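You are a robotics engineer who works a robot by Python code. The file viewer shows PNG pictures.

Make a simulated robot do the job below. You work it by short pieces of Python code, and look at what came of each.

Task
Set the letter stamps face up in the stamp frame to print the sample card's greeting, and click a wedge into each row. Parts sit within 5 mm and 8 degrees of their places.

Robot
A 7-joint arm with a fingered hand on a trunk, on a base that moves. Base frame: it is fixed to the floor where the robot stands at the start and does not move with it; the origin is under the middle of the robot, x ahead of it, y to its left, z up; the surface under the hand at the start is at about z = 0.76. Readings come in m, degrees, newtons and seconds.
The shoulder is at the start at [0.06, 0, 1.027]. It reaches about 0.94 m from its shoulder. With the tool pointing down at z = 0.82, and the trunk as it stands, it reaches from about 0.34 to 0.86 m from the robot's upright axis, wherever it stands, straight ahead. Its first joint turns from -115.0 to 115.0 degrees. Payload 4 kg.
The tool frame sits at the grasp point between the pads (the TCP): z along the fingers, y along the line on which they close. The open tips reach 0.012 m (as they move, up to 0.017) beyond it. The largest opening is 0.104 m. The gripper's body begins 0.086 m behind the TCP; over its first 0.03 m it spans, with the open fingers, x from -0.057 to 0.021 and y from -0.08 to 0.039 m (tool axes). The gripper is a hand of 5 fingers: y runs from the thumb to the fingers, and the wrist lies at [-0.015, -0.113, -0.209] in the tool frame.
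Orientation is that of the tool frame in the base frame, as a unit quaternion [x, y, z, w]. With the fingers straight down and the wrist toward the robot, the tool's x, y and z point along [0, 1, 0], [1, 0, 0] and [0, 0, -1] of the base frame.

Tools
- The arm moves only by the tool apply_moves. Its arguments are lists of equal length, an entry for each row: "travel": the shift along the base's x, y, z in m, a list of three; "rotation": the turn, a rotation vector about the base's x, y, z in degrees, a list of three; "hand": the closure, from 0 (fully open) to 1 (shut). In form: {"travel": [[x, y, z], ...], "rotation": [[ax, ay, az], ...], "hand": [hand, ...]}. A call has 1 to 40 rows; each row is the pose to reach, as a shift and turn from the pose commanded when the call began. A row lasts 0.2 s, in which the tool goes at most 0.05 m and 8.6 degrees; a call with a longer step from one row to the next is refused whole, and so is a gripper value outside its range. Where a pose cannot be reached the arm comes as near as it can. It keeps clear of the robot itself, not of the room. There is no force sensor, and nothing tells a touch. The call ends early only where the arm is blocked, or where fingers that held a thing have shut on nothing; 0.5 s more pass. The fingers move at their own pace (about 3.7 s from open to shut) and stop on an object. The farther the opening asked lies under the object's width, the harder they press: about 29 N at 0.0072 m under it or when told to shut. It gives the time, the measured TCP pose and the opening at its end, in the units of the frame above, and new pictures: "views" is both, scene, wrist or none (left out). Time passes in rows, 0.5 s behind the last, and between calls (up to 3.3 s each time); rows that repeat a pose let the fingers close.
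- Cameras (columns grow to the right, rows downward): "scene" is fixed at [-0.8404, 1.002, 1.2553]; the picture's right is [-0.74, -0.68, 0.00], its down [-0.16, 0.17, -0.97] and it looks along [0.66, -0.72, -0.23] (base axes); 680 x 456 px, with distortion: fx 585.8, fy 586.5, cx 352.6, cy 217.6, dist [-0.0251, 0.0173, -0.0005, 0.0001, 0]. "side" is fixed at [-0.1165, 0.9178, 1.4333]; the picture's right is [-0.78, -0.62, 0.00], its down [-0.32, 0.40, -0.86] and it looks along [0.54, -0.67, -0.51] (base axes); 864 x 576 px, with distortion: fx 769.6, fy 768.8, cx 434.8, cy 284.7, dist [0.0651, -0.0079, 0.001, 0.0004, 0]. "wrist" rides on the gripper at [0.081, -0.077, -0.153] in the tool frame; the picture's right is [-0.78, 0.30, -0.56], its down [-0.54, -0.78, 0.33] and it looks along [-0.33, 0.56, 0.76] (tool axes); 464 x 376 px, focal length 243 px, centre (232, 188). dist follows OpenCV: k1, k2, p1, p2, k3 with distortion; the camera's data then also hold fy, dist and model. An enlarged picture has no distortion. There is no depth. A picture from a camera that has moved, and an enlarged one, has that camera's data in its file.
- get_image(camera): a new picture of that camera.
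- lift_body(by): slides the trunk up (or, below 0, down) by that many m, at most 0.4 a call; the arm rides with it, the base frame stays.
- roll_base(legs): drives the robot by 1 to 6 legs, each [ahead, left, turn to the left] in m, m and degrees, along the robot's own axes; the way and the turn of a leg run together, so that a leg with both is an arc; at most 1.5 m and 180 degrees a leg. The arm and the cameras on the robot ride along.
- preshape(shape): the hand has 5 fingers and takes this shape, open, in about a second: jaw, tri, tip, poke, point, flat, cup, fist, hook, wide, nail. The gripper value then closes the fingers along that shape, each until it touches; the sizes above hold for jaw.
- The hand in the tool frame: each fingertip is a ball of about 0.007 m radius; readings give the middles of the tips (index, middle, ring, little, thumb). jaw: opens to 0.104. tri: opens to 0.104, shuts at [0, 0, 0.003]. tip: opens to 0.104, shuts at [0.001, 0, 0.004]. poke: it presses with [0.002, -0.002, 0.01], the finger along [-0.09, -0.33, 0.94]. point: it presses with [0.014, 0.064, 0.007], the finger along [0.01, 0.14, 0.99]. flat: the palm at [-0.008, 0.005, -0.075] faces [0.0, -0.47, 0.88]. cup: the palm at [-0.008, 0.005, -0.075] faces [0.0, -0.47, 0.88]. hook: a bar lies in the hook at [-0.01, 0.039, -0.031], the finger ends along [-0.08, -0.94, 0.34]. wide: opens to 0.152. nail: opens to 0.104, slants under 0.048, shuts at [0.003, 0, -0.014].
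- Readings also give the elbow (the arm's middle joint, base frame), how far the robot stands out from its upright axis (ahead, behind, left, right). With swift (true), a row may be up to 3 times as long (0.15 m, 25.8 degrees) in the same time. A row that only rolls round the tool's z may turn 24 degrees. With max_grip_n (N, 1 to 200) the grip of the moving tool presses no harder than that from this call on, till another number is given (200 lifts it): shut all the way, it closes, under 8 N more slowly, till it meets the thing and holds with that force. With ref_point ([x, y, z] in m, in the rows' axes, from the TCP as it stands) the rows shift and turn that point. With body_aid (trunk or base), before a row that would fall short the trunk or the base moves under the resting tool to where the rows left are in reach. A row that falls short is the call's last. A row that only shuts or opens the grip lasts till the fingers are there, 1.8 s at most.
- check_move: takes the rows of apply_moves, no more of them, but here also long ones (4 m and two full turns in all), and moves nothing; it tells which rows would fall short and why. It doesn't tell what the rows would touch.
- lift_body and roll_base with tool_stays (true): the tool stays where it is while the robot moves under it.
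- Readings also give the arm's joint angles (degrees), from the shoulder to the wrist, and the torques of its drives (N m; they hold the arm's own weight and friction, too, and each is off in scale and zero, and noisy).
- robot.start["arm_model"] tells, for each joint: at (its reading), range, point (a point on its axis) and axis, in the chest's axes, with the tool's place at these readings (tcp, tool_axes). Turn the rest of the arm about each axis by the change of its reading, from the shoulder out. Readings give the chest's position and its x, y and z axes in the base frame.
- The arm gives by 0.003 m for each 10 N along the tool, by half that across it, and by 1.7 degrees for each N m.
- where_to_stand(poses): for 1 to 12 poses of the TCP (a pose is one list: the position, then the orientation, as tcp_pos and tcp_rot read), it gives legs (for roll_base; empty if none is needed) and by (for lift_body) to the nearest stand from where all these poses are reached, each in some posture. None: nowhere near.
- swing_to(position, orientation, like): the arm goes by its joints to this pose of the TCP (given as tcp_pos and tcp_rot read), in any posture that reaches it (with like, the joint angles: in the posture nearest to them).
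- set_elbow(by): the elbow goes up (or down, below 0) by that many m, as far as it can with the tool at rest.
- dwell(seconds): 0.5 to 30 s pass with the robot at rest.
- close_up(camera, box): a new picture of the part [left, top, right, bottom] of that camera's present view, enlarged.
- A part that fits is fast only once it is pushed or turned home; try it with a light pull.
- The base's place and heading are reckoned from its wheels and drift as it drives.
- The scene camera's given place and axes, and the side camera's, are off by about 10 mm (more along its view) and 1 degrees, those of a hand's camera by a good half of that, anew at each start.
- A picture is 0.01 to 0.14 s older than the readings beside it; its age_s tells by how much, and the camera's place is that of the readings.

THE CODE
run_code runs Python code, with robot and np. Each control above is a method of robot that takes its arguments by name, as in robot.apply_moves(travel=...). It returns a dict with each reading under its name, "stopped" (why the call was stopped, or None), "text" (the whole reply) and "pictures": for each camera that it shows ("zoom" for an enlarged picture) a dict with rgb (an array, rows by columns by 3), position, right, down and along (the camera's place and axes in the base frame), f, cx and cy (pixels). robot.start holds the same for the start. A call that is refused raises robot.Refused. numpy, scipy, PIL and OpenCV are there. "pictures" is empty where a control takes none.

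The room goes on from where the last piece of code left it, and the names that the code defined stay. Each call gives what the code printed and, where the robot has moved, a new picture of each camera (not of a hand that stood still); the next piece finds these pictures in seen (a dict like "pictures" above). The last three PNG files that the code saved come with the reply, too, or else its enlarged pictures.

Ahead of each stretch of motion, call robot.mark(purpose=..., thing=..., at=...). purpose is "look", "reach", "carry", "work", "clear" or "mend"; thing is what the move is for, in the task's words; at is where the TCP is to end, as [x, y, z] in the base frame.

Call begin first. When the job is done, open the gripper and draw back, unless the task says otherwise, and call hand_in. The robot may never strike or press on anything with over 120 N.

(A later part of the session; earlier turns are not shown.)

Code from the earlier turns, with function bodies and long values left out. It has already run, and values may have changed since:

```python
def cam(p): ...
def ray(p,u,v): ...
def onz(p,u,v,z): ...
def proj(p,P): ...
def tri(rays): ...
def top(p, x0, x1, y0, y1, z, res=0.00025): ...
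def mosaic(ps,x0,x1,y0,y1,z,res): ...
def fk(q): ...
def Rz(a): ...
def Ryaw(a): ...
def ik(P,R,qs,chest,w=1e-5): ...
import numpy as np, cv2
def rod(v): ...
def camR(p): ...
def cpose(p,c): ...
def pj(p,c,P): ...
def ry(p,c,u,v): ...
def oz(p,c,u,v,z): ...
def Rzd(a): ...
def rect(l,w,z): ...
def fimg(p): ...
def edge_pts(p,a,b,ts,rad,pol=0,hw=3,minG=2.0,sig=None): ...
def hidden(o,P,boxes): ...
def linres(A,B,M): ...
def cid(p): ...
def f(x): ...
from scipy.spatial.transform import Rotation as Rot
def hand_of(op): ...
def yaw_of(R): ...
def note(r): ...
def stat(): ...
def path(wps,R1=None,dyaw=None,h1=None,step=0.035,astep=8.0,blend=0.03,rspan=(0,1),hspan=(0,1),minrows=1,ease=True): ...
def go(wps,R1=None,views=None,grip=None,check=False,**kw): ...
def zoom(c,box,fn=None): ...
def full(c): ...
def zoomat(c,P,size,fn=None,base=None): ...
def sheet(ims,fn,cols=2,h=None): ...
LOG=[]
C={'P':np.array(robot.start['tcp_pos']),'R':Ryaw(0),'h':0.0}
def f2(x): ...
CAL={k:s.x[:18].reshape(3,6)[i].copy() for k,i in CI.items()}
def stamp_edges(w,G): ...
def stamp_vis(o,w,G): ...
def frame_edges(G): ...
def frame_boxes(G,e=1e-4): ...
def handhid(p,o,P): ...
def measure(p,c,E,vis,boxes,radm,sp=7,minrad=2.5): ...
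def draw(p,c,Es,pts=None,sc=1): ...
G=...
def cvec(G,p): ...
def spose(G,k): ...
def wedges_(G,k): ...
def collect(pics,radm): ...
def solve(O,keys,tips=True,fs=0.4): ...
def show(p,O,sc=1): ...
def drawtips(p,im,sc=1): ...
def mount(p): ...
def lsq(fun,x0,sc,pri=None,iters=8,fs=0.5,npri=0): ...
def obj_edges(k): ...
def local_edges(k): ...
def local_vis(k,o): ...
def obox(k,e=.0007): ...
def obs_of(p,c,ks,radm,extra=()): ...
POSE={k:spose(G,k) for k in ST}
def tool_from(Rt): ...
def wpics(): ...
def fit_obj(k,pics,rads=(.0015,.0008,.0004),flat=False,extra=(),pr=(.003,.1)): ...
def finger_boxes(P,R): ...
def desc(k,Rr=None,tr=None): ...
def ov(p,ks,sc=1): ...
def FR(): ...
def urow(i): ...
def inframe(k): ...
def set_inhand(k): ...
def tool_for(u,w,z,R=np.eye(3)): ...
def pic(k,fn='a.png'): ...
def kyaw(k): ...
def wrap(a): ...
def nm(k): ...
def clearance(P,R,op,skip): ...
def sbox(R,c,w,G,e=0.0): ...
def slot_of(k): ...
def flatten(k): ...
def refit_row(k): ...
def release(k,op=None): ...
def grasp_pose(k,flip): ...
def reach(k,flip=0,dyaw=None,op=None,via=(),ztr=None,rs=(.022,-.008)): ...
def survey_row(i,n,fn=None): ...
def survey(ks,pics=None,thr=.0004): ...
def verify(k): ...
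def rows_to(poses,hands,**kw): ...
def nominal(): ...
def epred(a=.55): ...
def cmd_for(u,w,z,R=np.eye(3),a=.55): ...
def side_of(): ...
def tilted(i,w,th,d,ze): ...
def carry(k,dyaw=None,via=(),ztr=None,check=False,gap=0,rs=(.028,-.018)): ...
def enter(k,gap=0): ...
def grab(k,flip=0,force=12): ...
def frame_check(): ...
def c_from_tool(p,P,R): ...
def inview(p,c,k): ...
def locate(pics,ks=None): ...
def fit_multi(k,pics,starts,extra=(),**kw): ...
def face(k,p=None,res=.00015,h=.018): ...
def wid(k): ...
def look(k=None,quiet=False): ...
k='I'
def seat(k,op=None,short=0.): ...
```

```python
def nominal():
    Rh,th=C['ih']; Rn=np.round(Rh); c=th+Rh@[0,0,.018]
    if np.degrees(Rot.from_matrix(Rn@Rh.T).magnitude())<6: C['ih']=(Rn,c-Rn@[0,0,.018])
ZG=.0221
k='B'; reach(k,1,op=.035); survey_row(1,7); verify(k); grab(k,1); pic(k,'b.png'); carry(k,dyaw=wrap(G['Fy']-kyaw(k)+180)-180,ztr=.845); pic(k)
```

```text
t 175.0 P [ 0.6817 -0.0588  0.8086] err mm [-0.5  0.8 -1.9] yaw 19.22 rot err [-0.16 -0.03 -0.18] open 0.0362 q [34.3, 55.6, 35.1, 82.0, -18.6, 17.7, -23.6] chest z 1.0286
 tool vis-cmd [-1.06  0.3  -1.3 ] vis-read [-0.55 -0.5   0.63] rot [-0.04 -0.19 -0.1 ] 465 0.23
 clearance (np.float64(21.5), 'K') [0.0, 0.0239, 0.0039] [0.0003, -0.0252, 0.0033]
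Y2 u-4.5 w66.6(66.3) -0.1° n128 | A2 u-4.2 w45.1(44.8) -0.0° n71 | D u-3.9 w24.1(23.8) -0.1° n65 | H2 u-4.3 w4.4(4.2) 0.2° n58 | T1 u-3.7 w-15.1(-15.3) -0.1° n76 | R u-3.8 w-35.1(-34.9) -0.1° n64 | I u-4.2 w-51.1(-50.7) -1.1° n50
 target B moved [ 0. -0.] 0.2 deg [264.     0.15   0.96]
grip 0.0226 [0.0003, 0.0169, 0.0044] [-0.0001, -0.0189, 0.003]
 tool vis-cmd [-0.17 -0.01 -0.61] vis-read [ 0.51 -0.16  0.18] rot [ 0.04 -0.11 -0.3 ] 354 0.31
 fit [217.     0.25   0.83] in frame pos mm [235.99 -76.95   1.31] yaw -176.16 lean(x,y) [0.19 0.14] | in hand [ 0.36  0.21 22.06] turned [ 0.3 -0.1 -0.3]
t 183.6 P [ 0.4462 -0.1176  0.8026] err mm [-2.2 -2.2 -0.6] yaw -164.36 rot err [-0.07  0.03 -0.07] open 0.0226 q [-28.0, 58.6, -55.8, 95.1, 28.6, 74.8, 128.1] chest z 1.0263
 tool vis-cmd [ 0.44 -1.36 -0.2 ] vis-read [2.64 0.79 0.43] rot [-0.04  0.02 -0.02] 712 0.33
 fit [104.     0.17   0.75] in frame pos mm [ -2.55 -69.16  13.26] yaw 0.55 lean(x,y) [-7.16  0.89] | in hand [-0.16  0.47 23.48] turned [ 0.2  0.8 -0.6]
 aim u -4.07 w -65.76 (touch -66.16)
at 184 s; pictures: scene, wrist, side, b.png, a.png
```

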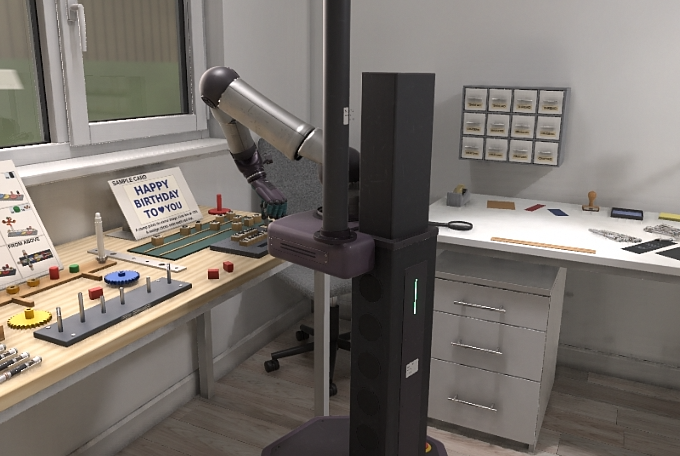

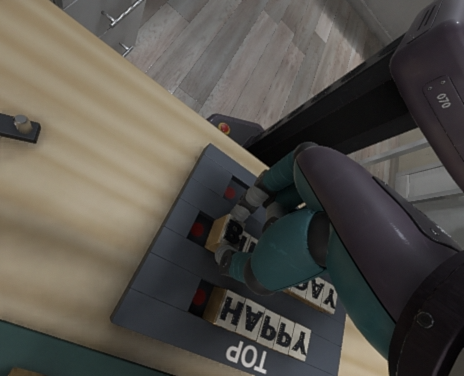

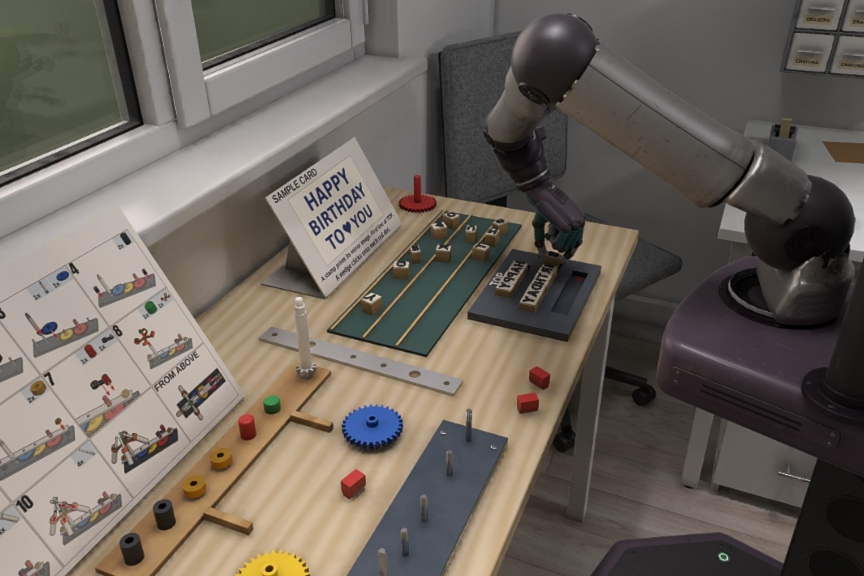

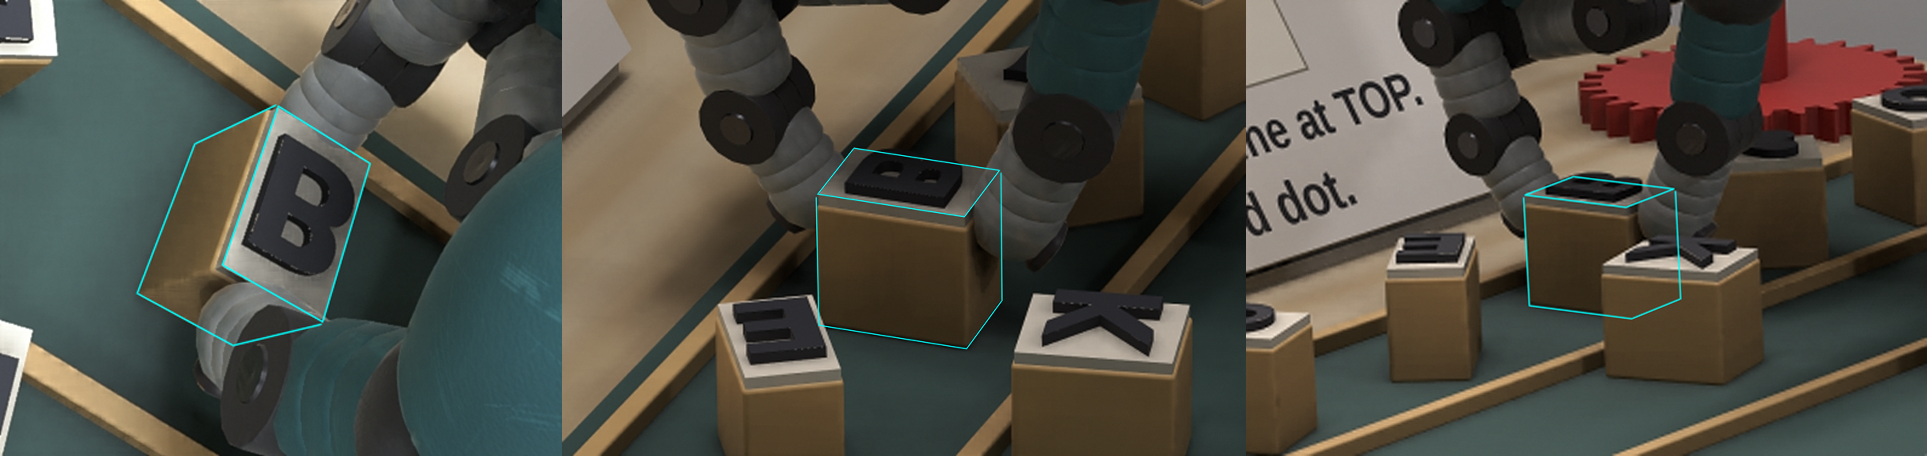

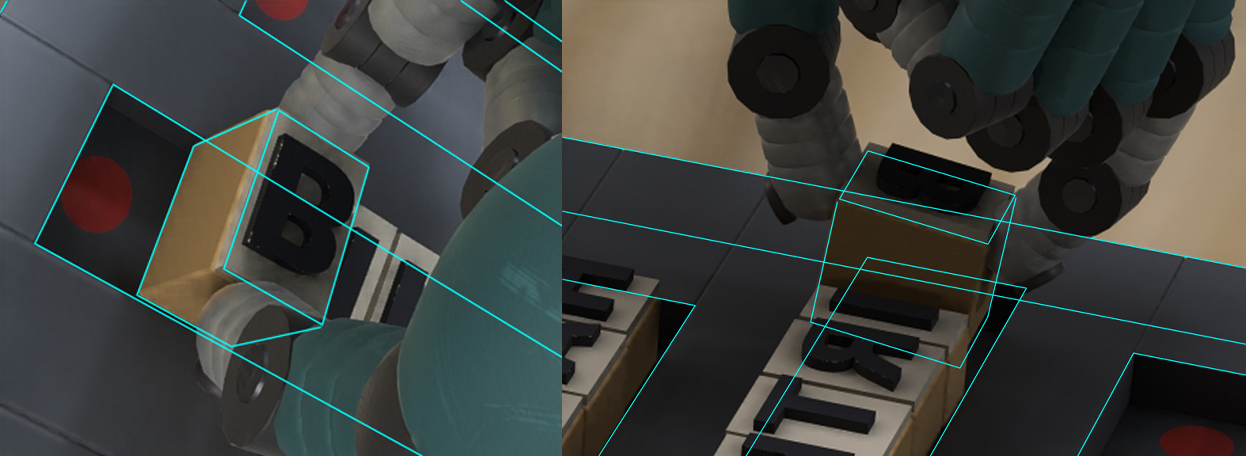

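```python
Rh=np.round(C['ih'][0]); POSE[k]=(C['Rv']@Rh,C['Pv']+C['Rv']@np.array([.0004,.0002,.0219]))
C['q']=fit_obj(k,[C['W'][0]]+C['H'],rads=(.0005,.0004,.0003),extra=finger_boxes(C['Pv'],C['Rv']),pr=(.0003,.01)); set_inhand(k); print(C['q'],desc(k,*FR()),C['ih'][1]); pic(k)
```

```text
(88, 0.3379710347092548, 0.8936170212765957) pos mm [ -2.39 -69.68  14.77] yaw 0.14 lean(x,y) [-6.96 -0.29] [0.0004 0.0001 0.022 ]
at 184 s; pictures: a.png
```

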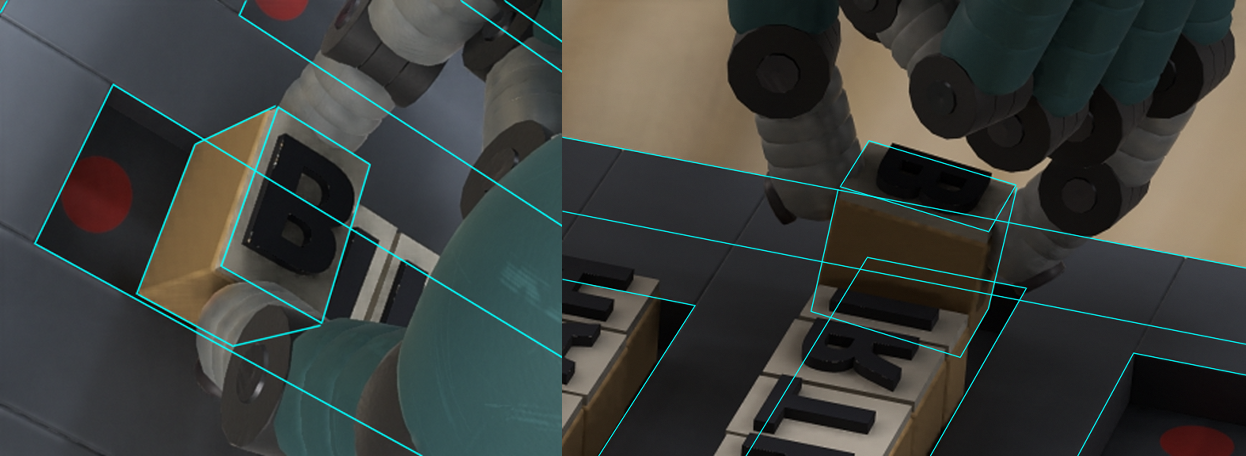

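```python
def fit_multi(k,pics,starts,extra=(),**kw):
    res=[]; t0=starts[0][1]; starts=[(starts[0][0],t0,(.0005,.0004,.0003))]+starts
    for n,(R,t,rads) in enumerate(starts):
        POSE[k]=(R,t); q=fit_obj(k,pics,rads=rads if n else rads+(.0004,),extra=extra,**(kw if n else dict(pr=(.0005,.02)))); d=np.linalg.norm(POSE[k][1]-t0)*1e3
        res.append((q[0]*q[2]/(1+q[1])/(1+.2*min(d,1.5)),q,POSE[k]))
        if q[1]<.2 and q[2]>.88 and q[0]>75 and n>=2: break
    _,q,POSE[k]=max(res,key=lambda a:a[0]); return q
enter(k); seat(k,op=.035); pic(k)
```

```text
tool vis-cmd [ 0.37 -0.76 -1.04] vis-read [ 0.66 -0.93  0.52] rot [-0.13 -0.05 -0.32] 680 0.27
 fit [73.    0.15  0.85] in frame pos mm [ -3.9  -68.22   3.98] yaw -0.13 lean(x,y) [-0.18  0.03] | in hand [ 0.24  0.24 22.22] turned [ 0.2 -0.1 -0.2]
 tool vis-cmd [ 0.94 -1.48  0.08] vis-read [ 0.38 -0.44  0.02] rot [-0.08 -0.2  -0.27] 677 0.26
 fit [95.    0.13  0.88] in frame pos mm [ -3.54 -66.68   1.4 ] yaw -0.17 lean(x,y) [-0.07  0.21] | in hand [ 0.3   0.35 22.21] turned [-0.1  0.2  0.1]
 tool vis-cmd [ 0.94 -1.35 -0.16] vis-read [ 0.28 -0.41 -0.02] rot [-0.05 -0.24 -0.28] 679 0.28
 fit [123.     0.16   0.95] in frame pos mm [ -3.67 -66.31  -0.01] yaw -0.03 lean(x,y) [0.14 0.02] | in hand [ 0.06  0.53 23.37] turned [-0.3 -0.2 -0.2]
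Y2 u-4.5 w66.5(66.3) -0.1° n12 | A2 u-4.1 w44.8(44.8) -0.1° n18 | D u-3.9 w24.0(23.8) -0.1° n25 | H2 u-4.3 w4.2(4.2) 0.2° n43 | T1 u-3.7 w-15.2(-15.3) -0.2° n62 | R u-3.8 w-35.3(-34.9) 0.0° n56 | I u-4.1 w-51.0(-50.7) -0.3° n71 | B u-3.6 w-66.3(-65.8) -0.0° n149
at 188 s; pictures: scene, wrist, side, a.png
```

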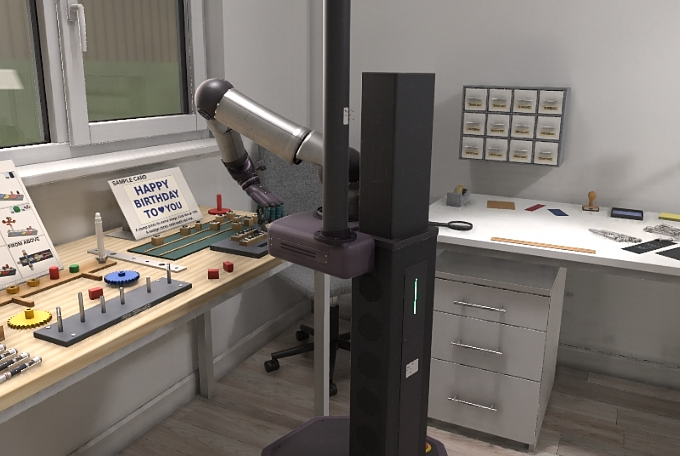

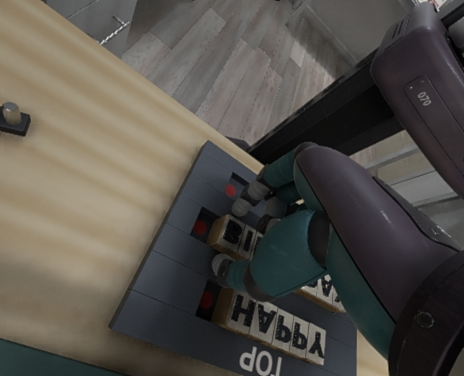

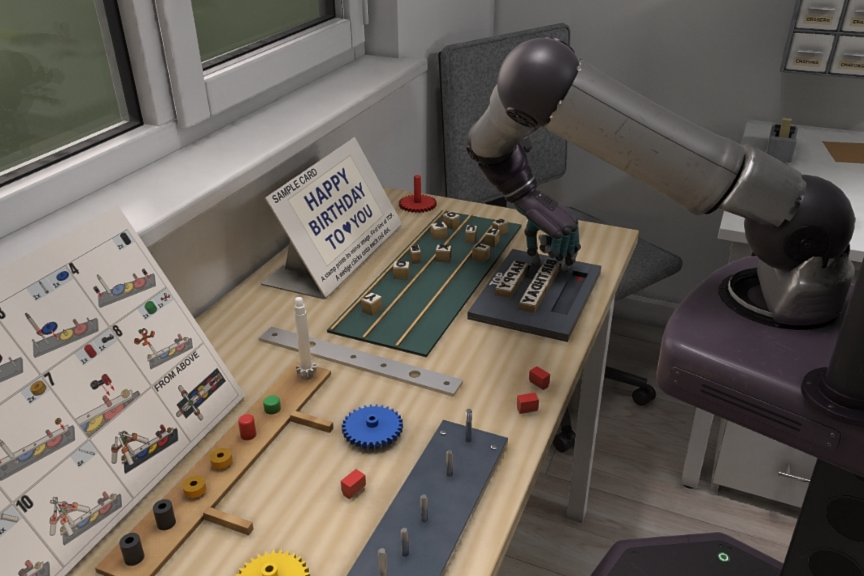

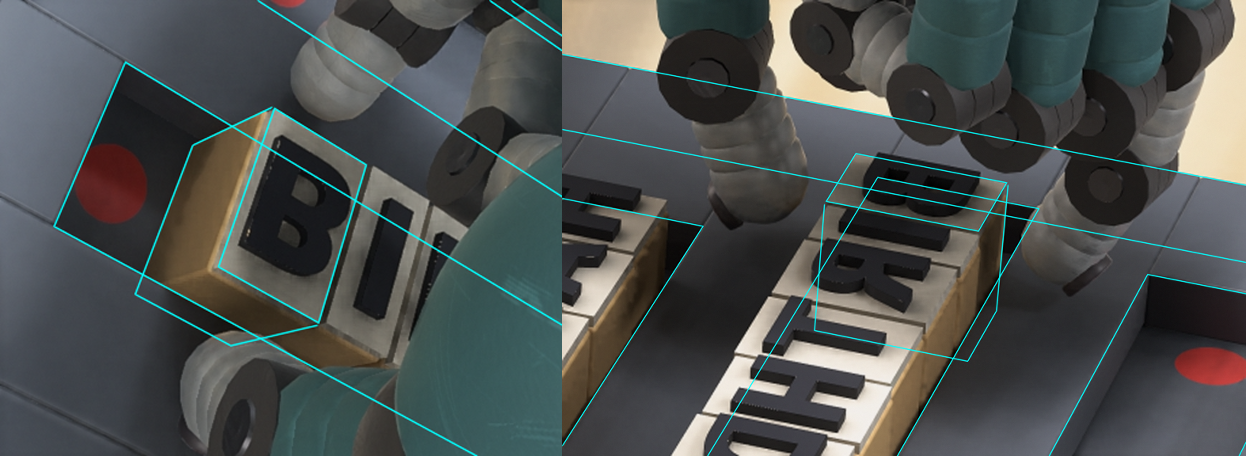

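```python
k='U'; print(clearance(*grasp_pose(k,1),.035,k))
reach(k,1,op=.035,ztr=.85,rs=(.025,-.022)); frame_check(); survey_row(1,8,'c.png'); verify(k); grab(k,1); pic(k,'b.png'); carry(k,ztr=.845); pic(k)
```

```text
(np.float64(21.2), 'N')
t 191.9 P [ 0.6336 -0.1308  0.8088] err mm [-0.3  1.7 -1.7] yaw -60.68 rot err [-0.11 -0.03 -0.02] open 0.0359 q [-21.8, 54.4, -39.8, 88.0, -1.9, 25.6, 63.8] chest z 1.0263
 tool vis-cmd [-0.45  1.62 -1.19] vis-read [-0.11 -0.08  0.55] rot [-0.01 -0.05 -0.04] 596 0.23
 clearance (np.float64(21.2), 'N') [0.0, 0.025, 0.0041] [-0.001, -0.0263, 0.0029]
 frame shift [-0.07  0.11 -0.04] 411 0.2
Y2 u-4.5 w66.5(66.3) -0.1° n135 | A2 u-4.2 w45.0(44.8) 0.0° n77 | D u-3.9 w24.1(23.8) -0.1° n65 | H2 u-4.3 w4.1(4.2) -0.0° n83 | T1 u-3.7 w-15.1(-15.3) -0.2° n80 | R u-3.8 w-35.2(-34.9) -0.1° n62 | I u-4.1 w-50.9(-50.7) -0.3° n34 | B u-3.6 w-66.2(-65.8) -0.3° n53
 target U moved [0.  0.1] -0.4 deg [208.     0.28   0.85]
grip 0.0204 [0.0, 0.0154, 0.0039] [0.0003, -0.0201, 0.0025]
 tool vis-cmd [ 0.67  0.9  -0.59] vis-read [ 1.21 -0.1  -1.07] rot [-0.11  0.02 -0.11] 516 0.28
 fit [146.     0.21   0.88] in frame pos mm [ 169.42 -132.77    1.75] yaw 103.92 lean(x,y) [ 0.07 -0.98] | in hand [-0.26 -1.68 21.57] turned [ 1.1  0.2 -0.8]
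t 198.7 P [ 0.366  -0.0146  0.8008] err mm [-1.4  0.1 -1.7] yaw -164.44 rot err [-0.13 -0.05 -0.17] open 0.0204 q [-47.6, 50.9, -56.8, 113.1, 30.9, 69.8, 136.6] chest z 1.0263
 tool vis-cmd [ 0.8  -0.91 -0.85] vis-read [ 2.18 -1.05  0.9 ] rot [-0.25 -0.17 -0.15] 696 0.29
 fit [124.     0.19   0.82] in frame pos mm [-50.9   49.88  14.4 ] yaw 1.16 lean(x,y) [-7.25  0.24] | in hand [-0.09 -1.69 21.25] turned [ 0.2 -0.1 -1.3]
 aim u -53.22 w 53.34 (touch 53.44)
at 199 s; pictures: scene, wrist, side, c.png, b.png, a.png
```

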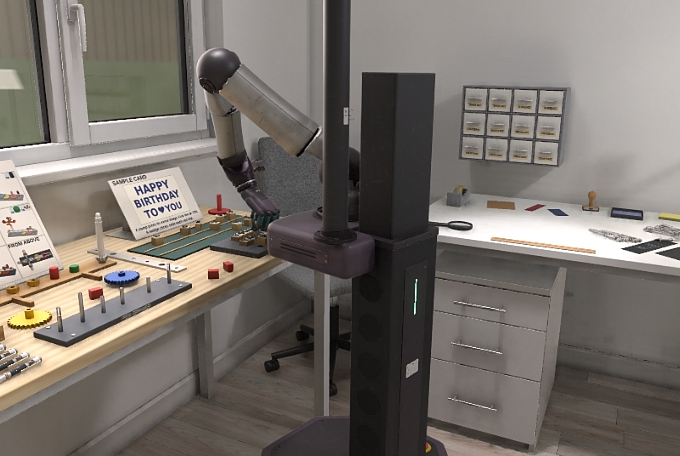

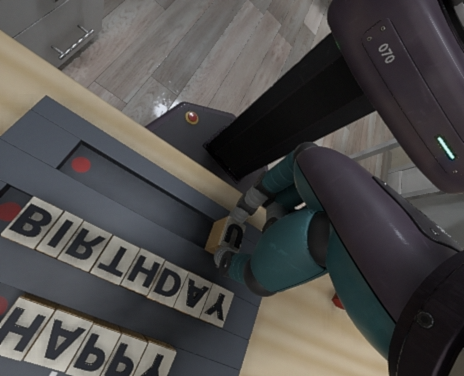

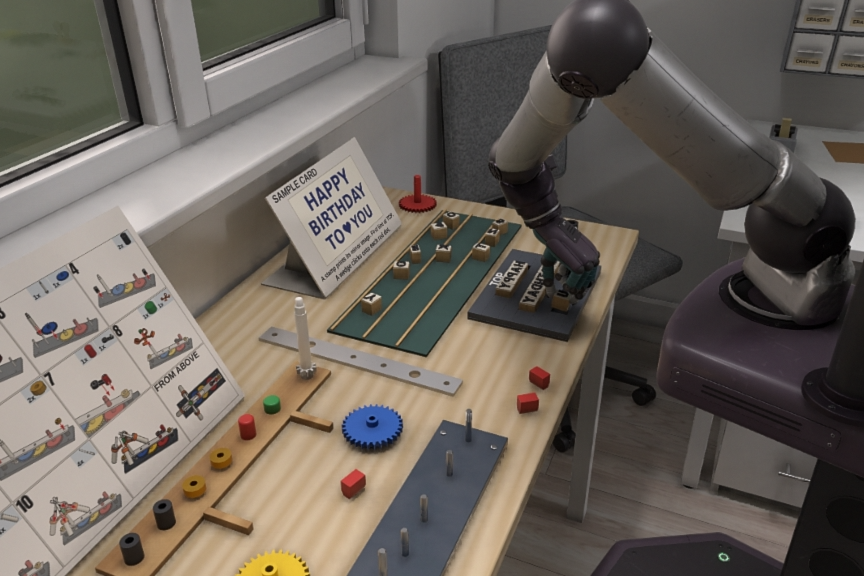

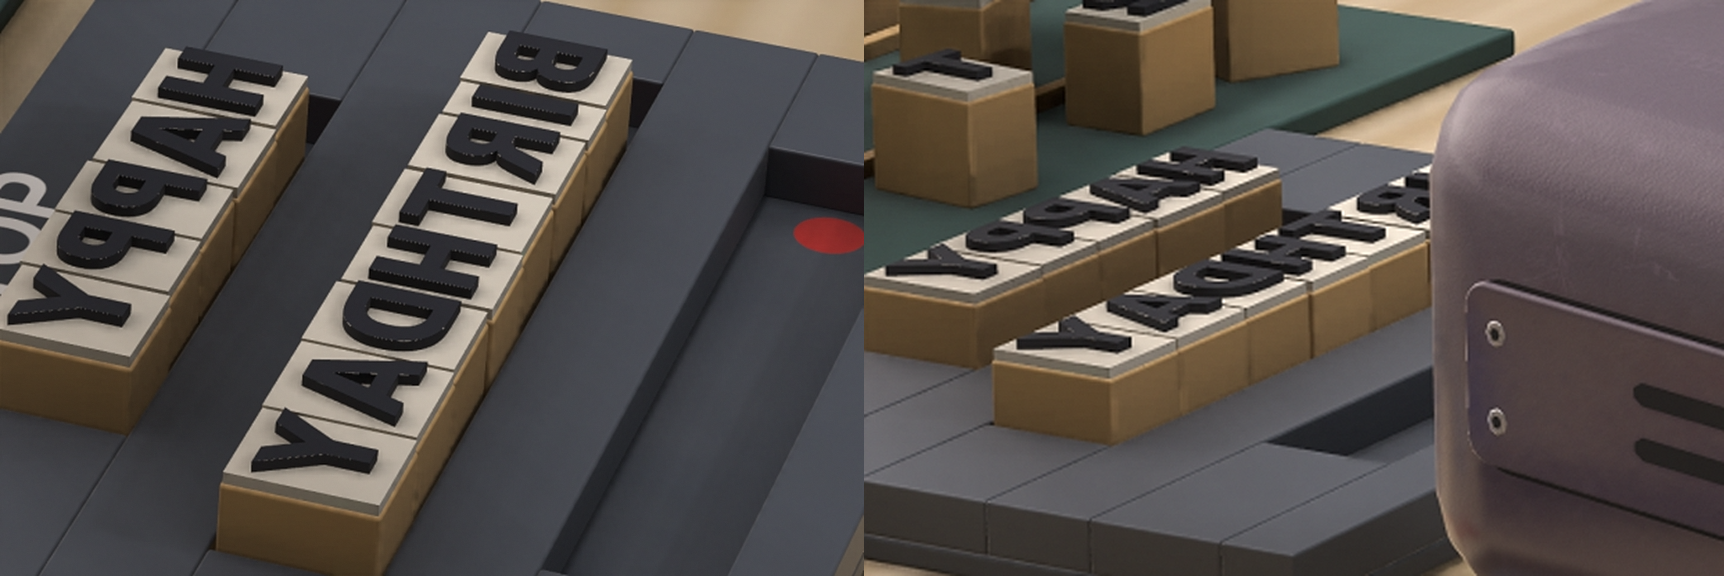

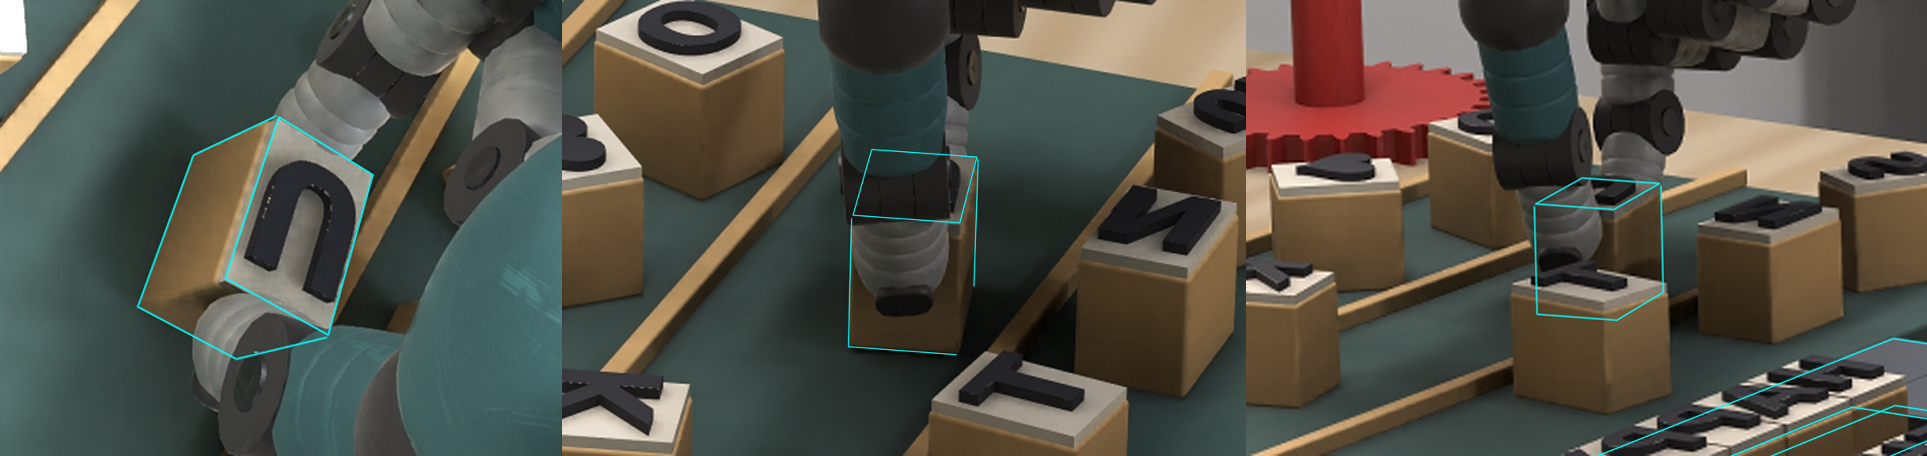

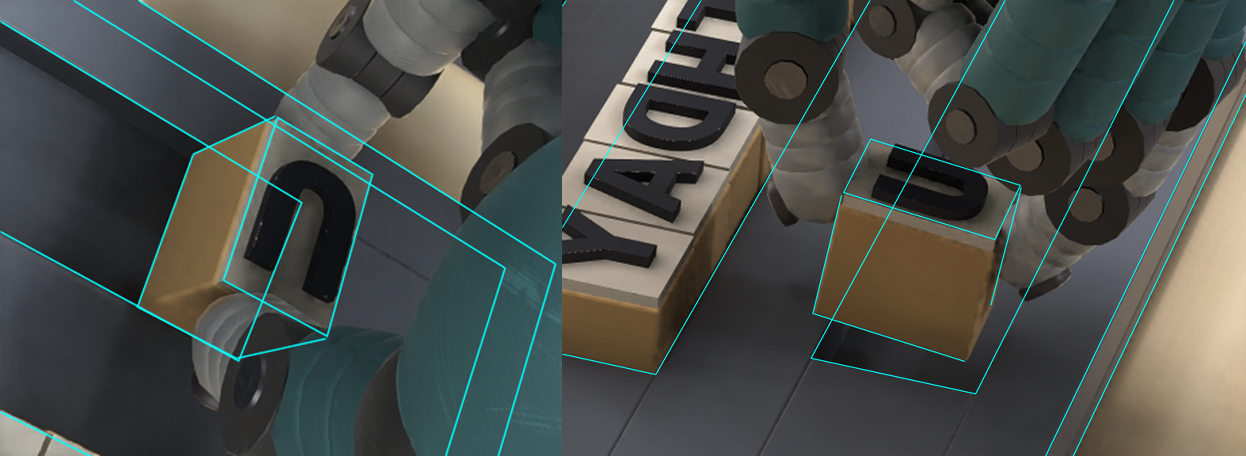

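```python
enter(k); seat(k,op=.035); pic(k)
k='O1'; reach(k,0,dyaw=(kyaw(k)-yaw_of(C['R']))%360,op=.035,ztr=.855,rs=(.028,-.03)); survey_row(2,1); verify(k); grab(k,0); carry(k); pic(k,'b.png')
```

```text
tool vis-cmd [ 0.45 -0.25 -0.46] vis-read [ 0.81 -2.11 -0.39] rot [-0.14 -0.19  0.03] 724 0.21
 fit [89.    0.1   0.85] in frame pos mm [-53.02  51.67   4.83] yaw 0.12 lean(x,y) [-0.21  0.35] | in hand [-0.19 -1.61 21.56] turned [ 0.1  0.3 -0. ]
 tool vis-cmd [ 1.21 -1.   -0.55] vis-read [ 0.88 -1.78  0.32] rot [-0.07  0.09  0.14] 732 0.22
 fit [98.    0.1   0.88] in frame pos mm [-52.55  52.6    0.46] yaw 0.01 lean(x,y) [0.19 0.13] | in hand [-0.11 -1.49 21.54] turned [-0.   0.2  0.1]
 tool vis-cmd [ 0.81 -0.77 -0.97] vis-read [ 0.88 -1.76  0.31] rot [-0.05  0.08  0.14] 721 0.22
 fit [166.     0.21   0.85] in frame pos mm [-52.89  53.13  -0.02] yaw -0.21 lean(x,y) [-0.12  0.02] | in hand [-0.31 -1.47 21.6 ] turned [ 0.3 -0.1  0.2]
U u-52.9 w53.1(53.3) -0.2° n192
t 208.7 P [0.6483 0.0502 0.809 ] err mm [ 0.1 -2.9 -1.5] yaw 34.05 rot err [-0.11 -0.2  -0.15] open 0.0358 q [32.8, 56.7, 45.8, 88.5, -35.5, 18.8, -15.7] chest z 1.0262
 tool vis-cmd [ 0.36 -2.46 -0.92] vis-read [0.23 0.41 0.61] rot [-0.11 -0.16 -0.26] 319 0.21
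 clearance (np.float64(37.6), 'E') [-0.0001, 0.0247, 0.0036] [-0.0003, -0.026, 0.0028]
U u-53.1 w53.2(53.3) -0.3° n111
 target O1 moved [-0.  0.] 0.2 deg [297.     0.22   0.94]
grip 0.0233 [0.0007, 0.0175, 0.0042] [0.0001, -0.0193, 0.0031]
 tool vis-cmd [-0.1  -1.04 -1.43] vis-read [-0.92 -1.16 -0.05] rot [-0.19 -0.    0.05] 146 0.24
 fit [200.     0.3    0.76] in frame pos mm [233.19  41.29   0.59] yaw 21.04 lean(x,y) [ 0.06 -0.64] | in hand [ 0.17  0.41 21.74] turned [-0.3  0.8 -2.3]
t 214.4 P [ 0.3757 -0.0325  0.8011] err mm [-0.9 -0.1 -1.8] yaw 15.40 rot err [ 0.21 -0.02 -0.33] open 0.0236 q [48.6, 25.8, 34.2, 138.9, -28.5, -6.5, -6.7] chest z 1.0278
 tool vis-cmd [ 0.25 -0.51 -2.59] vis-read [ 1.15 -0.46 -0.77] rot [ 0.01 -0.46 -0.24] 702 0.41
 fit [133.     0.25   0.97] in frame pos mm [-54.04  32.96  14.19] yaw -0.59 lean(x,y) [ 6.77 -1.61] | in hand [ 2.09 -0.24 19.88] turned [0.2 1.7 0.3]
 aim u -53.22 w 33.59 (touch 33.49)
at 214 s; pictures: scene, wrist, side, a.png, b.png
```

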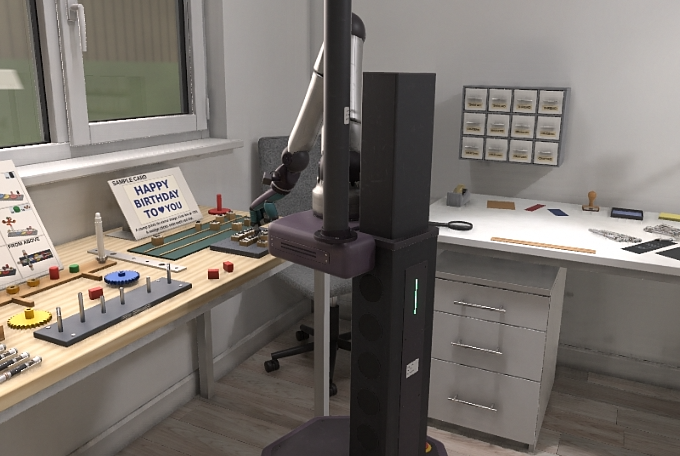

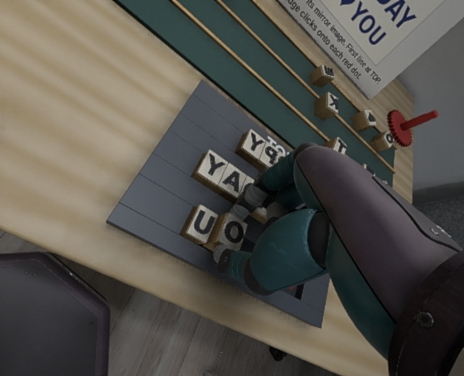

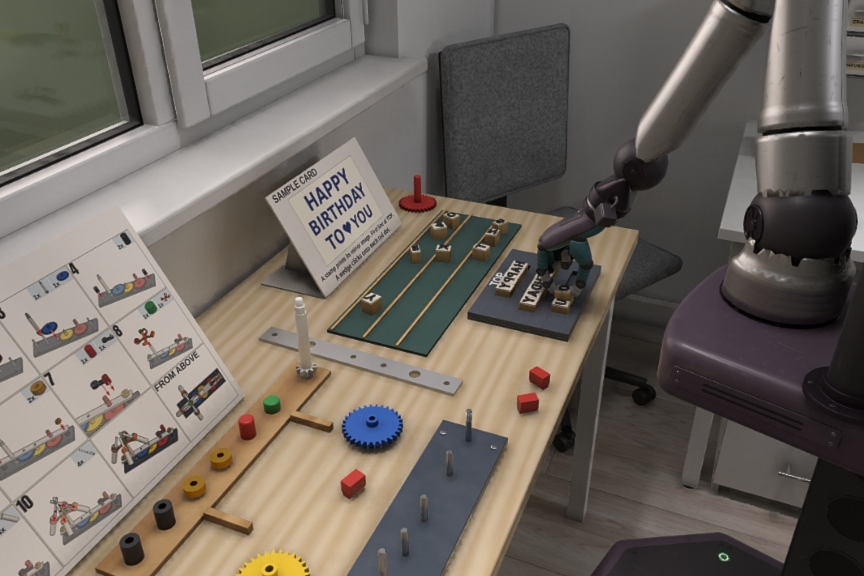

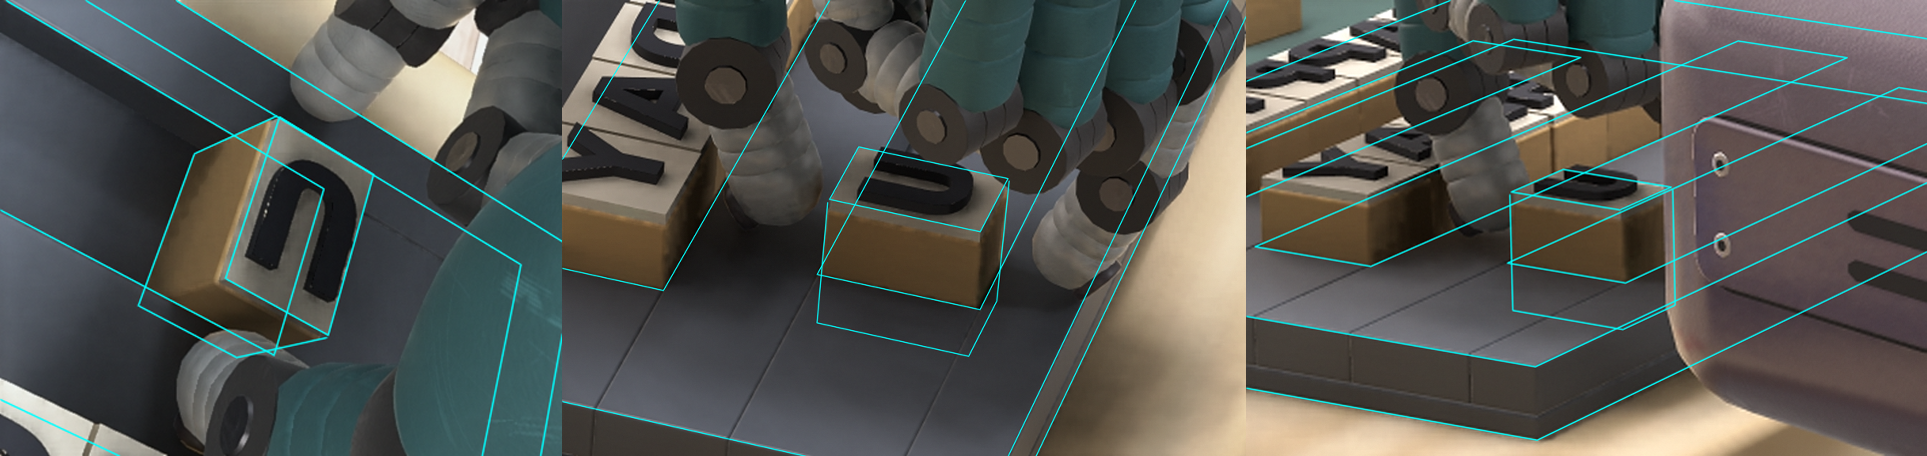

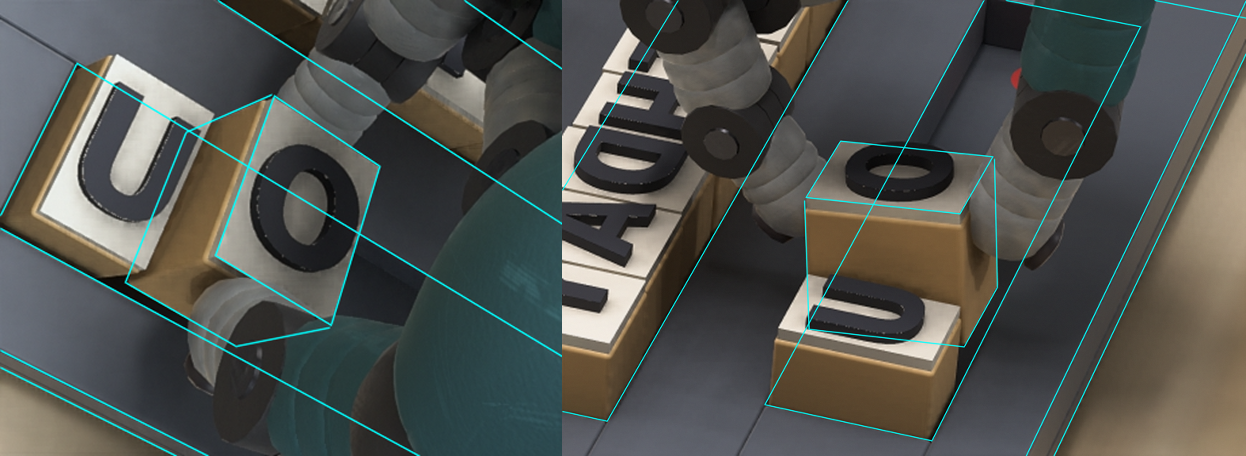

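```python
sheet([ov(p,['F','U','Y2','A2','Y3']) for p in C['W']],'a.png',3)
W=[dict(p) for p in C['W']]
Rt,m,e=locate(W,ks=[j for j in POSE if j!=k]); Pv,Rv=tool_from(Rt); print((Pv-C['P'])*1e3,m,e,Rot.from_matrix(Rv@C['R'].T).as_rotvec(degrees=True)); frame_check()
```

```text
[-0.1328 -0.2542 -1.6617] 320 0.12481054494706001 [ 0.2429 -0.0842 -0.3017]
 frame shift [-0.12  0.11 -0.02] 342 0.18
at 214 s; pictures: a.png
```

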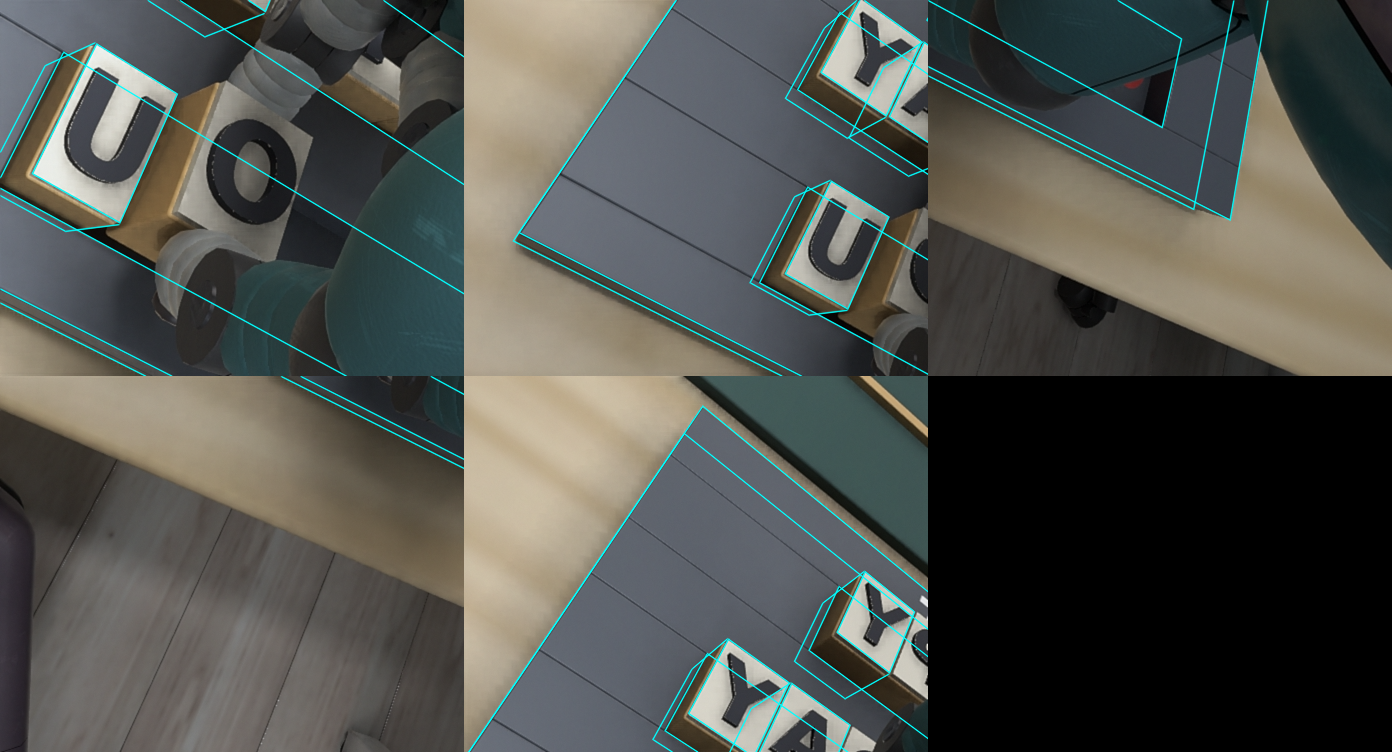

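```python
FE=[0,1,2,3,4,5,6,7,12,13,14,15,20,21,22,23]
C['ih']=(np.round(C['ih'][0]),np.array([.0008,.0002,.0208])); look(k); pic(k)
```

```text
tool vis-cmd [ 0.26 -0.49 -2.55] vis-read [ 1.15 -0.44 -0.73] rot [ 0.07 -0.44 -0.2 ] 575 0.36
 fit [130.     0.21   0.99] in frame pos mm [-54.04  32.91  14.12] yaw -0.61 lean(x,y) [ 6.79 -1.6 ] | in hand [ 2.   -0.25 19.99] turned [0.3 1.6 0.4]
at 214 s; pictures: a.png
```

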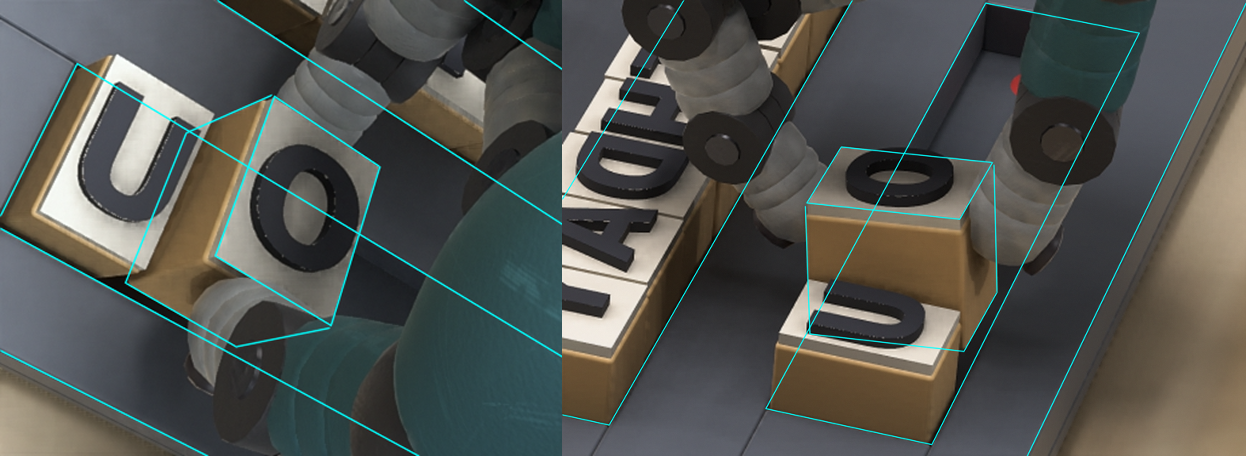

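```python
W=[dict(p) for p in C['W']]
Rt,m,e=locate(W,ks=[j for j in POSE if j!=k]); c=W[0]['c']; E=obj_edges('F')
def edge_res(pics):
    for n,p in enumerate(pics):
        c=p.get('c',CAL[p['cam']])
        for _,kk,i,M in obs_of(p,c,['F'],.001):
            UV=pj(p,c,E); r=linres(UV[i,0],UV[i,1],M); R,o=cpose(p,c); s_=((E.mean((0,1))-o)@R[:,2])/p['f']*1e3
            print(n,p['cam'],{int(j):(round(float(np.median(r[i==j])*s_),2),int((i==j).sum())) for j in np.unique(i)})
edge_res(W+C['H'])
POSE_b=POSE[k]; Pv,Rv=tool_from(Rt); print(fit_obj(k,[W[0]]+C['H'],rads=(.001,.0005,.0004),extra=finger_boxes(Pv,Rv)),desc(k,*FR()),Rv.T@(POSE[k][1]-Pv))
```

```text
0 wrist {1: (-0.57, 14), 13: (-0.1, 8), 20: (-0.74, 11), 21: (-0.21, 15), 23: (0.23, 5)}
1 wrist {0: (-0.77, 27), 1: (0.01, 29), 13: (-0.07, 12), 20: (-0.71, 9), 21: (-0.18, 12)}
2 wrist {1: (-0.64, 16), 2: (0.07, 13), 21: (-0.13, 2), 22: (-0.03, 1)}
3 wrist {1: (-0.6, 5)}
4 wrist {0: (-0.65, 40), 3: (0.01, 27), 4: (-0.32, 7), 5: (-0.02, 3), 13: (-0.1, 2)}
5 side {1: (-0.37, 53), 13: (-0.05, 58), 20: (-0.15, 18), 21: (-0.08, 30), 22: (-0.03, 3), 23: (0.07, 21)}
(129, 0.16354481292411904, 0.9925925925925926) pos mm [-54.03  32.75  14.04] yaw -0.60 lean(x,y) [ 6.83 -1.56] [0.0014 0.0003 0.0209]
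at 214 s; pictures: none, as the robot has not moved
```

```python
FE=[2,3,5,6,7,13,14,15,21,22,23]
C['ih']=(np.round(C['ih'][0]),np.array([.0012,.0003,.0209])); look(k)
enter(k); seat(k,op=.035); pic(k)
```

```text
tool vis-cmd [ 0.   -0.29 -1.89] vis-read [ 0.9  -0.24 -0.07] rot [ 0.18 -0.18 -0.27] 419 0.15
 fit [127.     0.16   0.99] in frame pos mm [-54.04  32.81  14.07] yaw -0.60 lean(x,y) [ 6.84 -1.57] | in hand [ 1.58  0.11 20.68] turned [0.1 1.4 0.3]
 tool vis-cmd [-0.39 -1.34 -0.74] vis-read [ 1.33 -0.64  0.06] rot [ 0.17 -0.04  0.03] 424 0.17
 fit [105.     0.1    0.97] in frame pos mm [-53.92  30.56   5.62] yaw -0.01 lean(x,y) [ 0.13 -0.22] | in hand [ 1.74 -0.05 20.49] turned [0.1 0.1 0.2]
 tool vis-cmd [-0.7  -1.5  -1.24] vis-read [-0.12  1.1  -0.05] rot [-0.09 -0.05  0.01] 368 0.19
 fit [96.    0.06  1.  ] in frame pos mm [-53.58  33.09   0.33] yaw 0.44 lean(x,y) [-0.14  0.29] | in hand [ 1.51  0.11 20.67] turned [-0.2 -0.1 -0.4]
 tool vis-cmd [-0.64 -1.53 -1.27] vis-read [ 0.04  1.06 -0.08] rot [-0.1  -0.08 -0.  ] 381 0.21
 fit [140.     0.17   0.97] in frame pos mm [-53.58  33.39   0.08] yaw -0.02 lean(x,y) [ 0.12 -0.44] | in hand [ 1.87  0.05 20.88] turned [0.3 0.8 0.4]
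U u-53.0 w53.2(53.3) -0.3° n223 | O1 u-53.5 w33.1(33.6) 0.0° n158
at 218 s; pictures: scene, wrist, side, a.png
```

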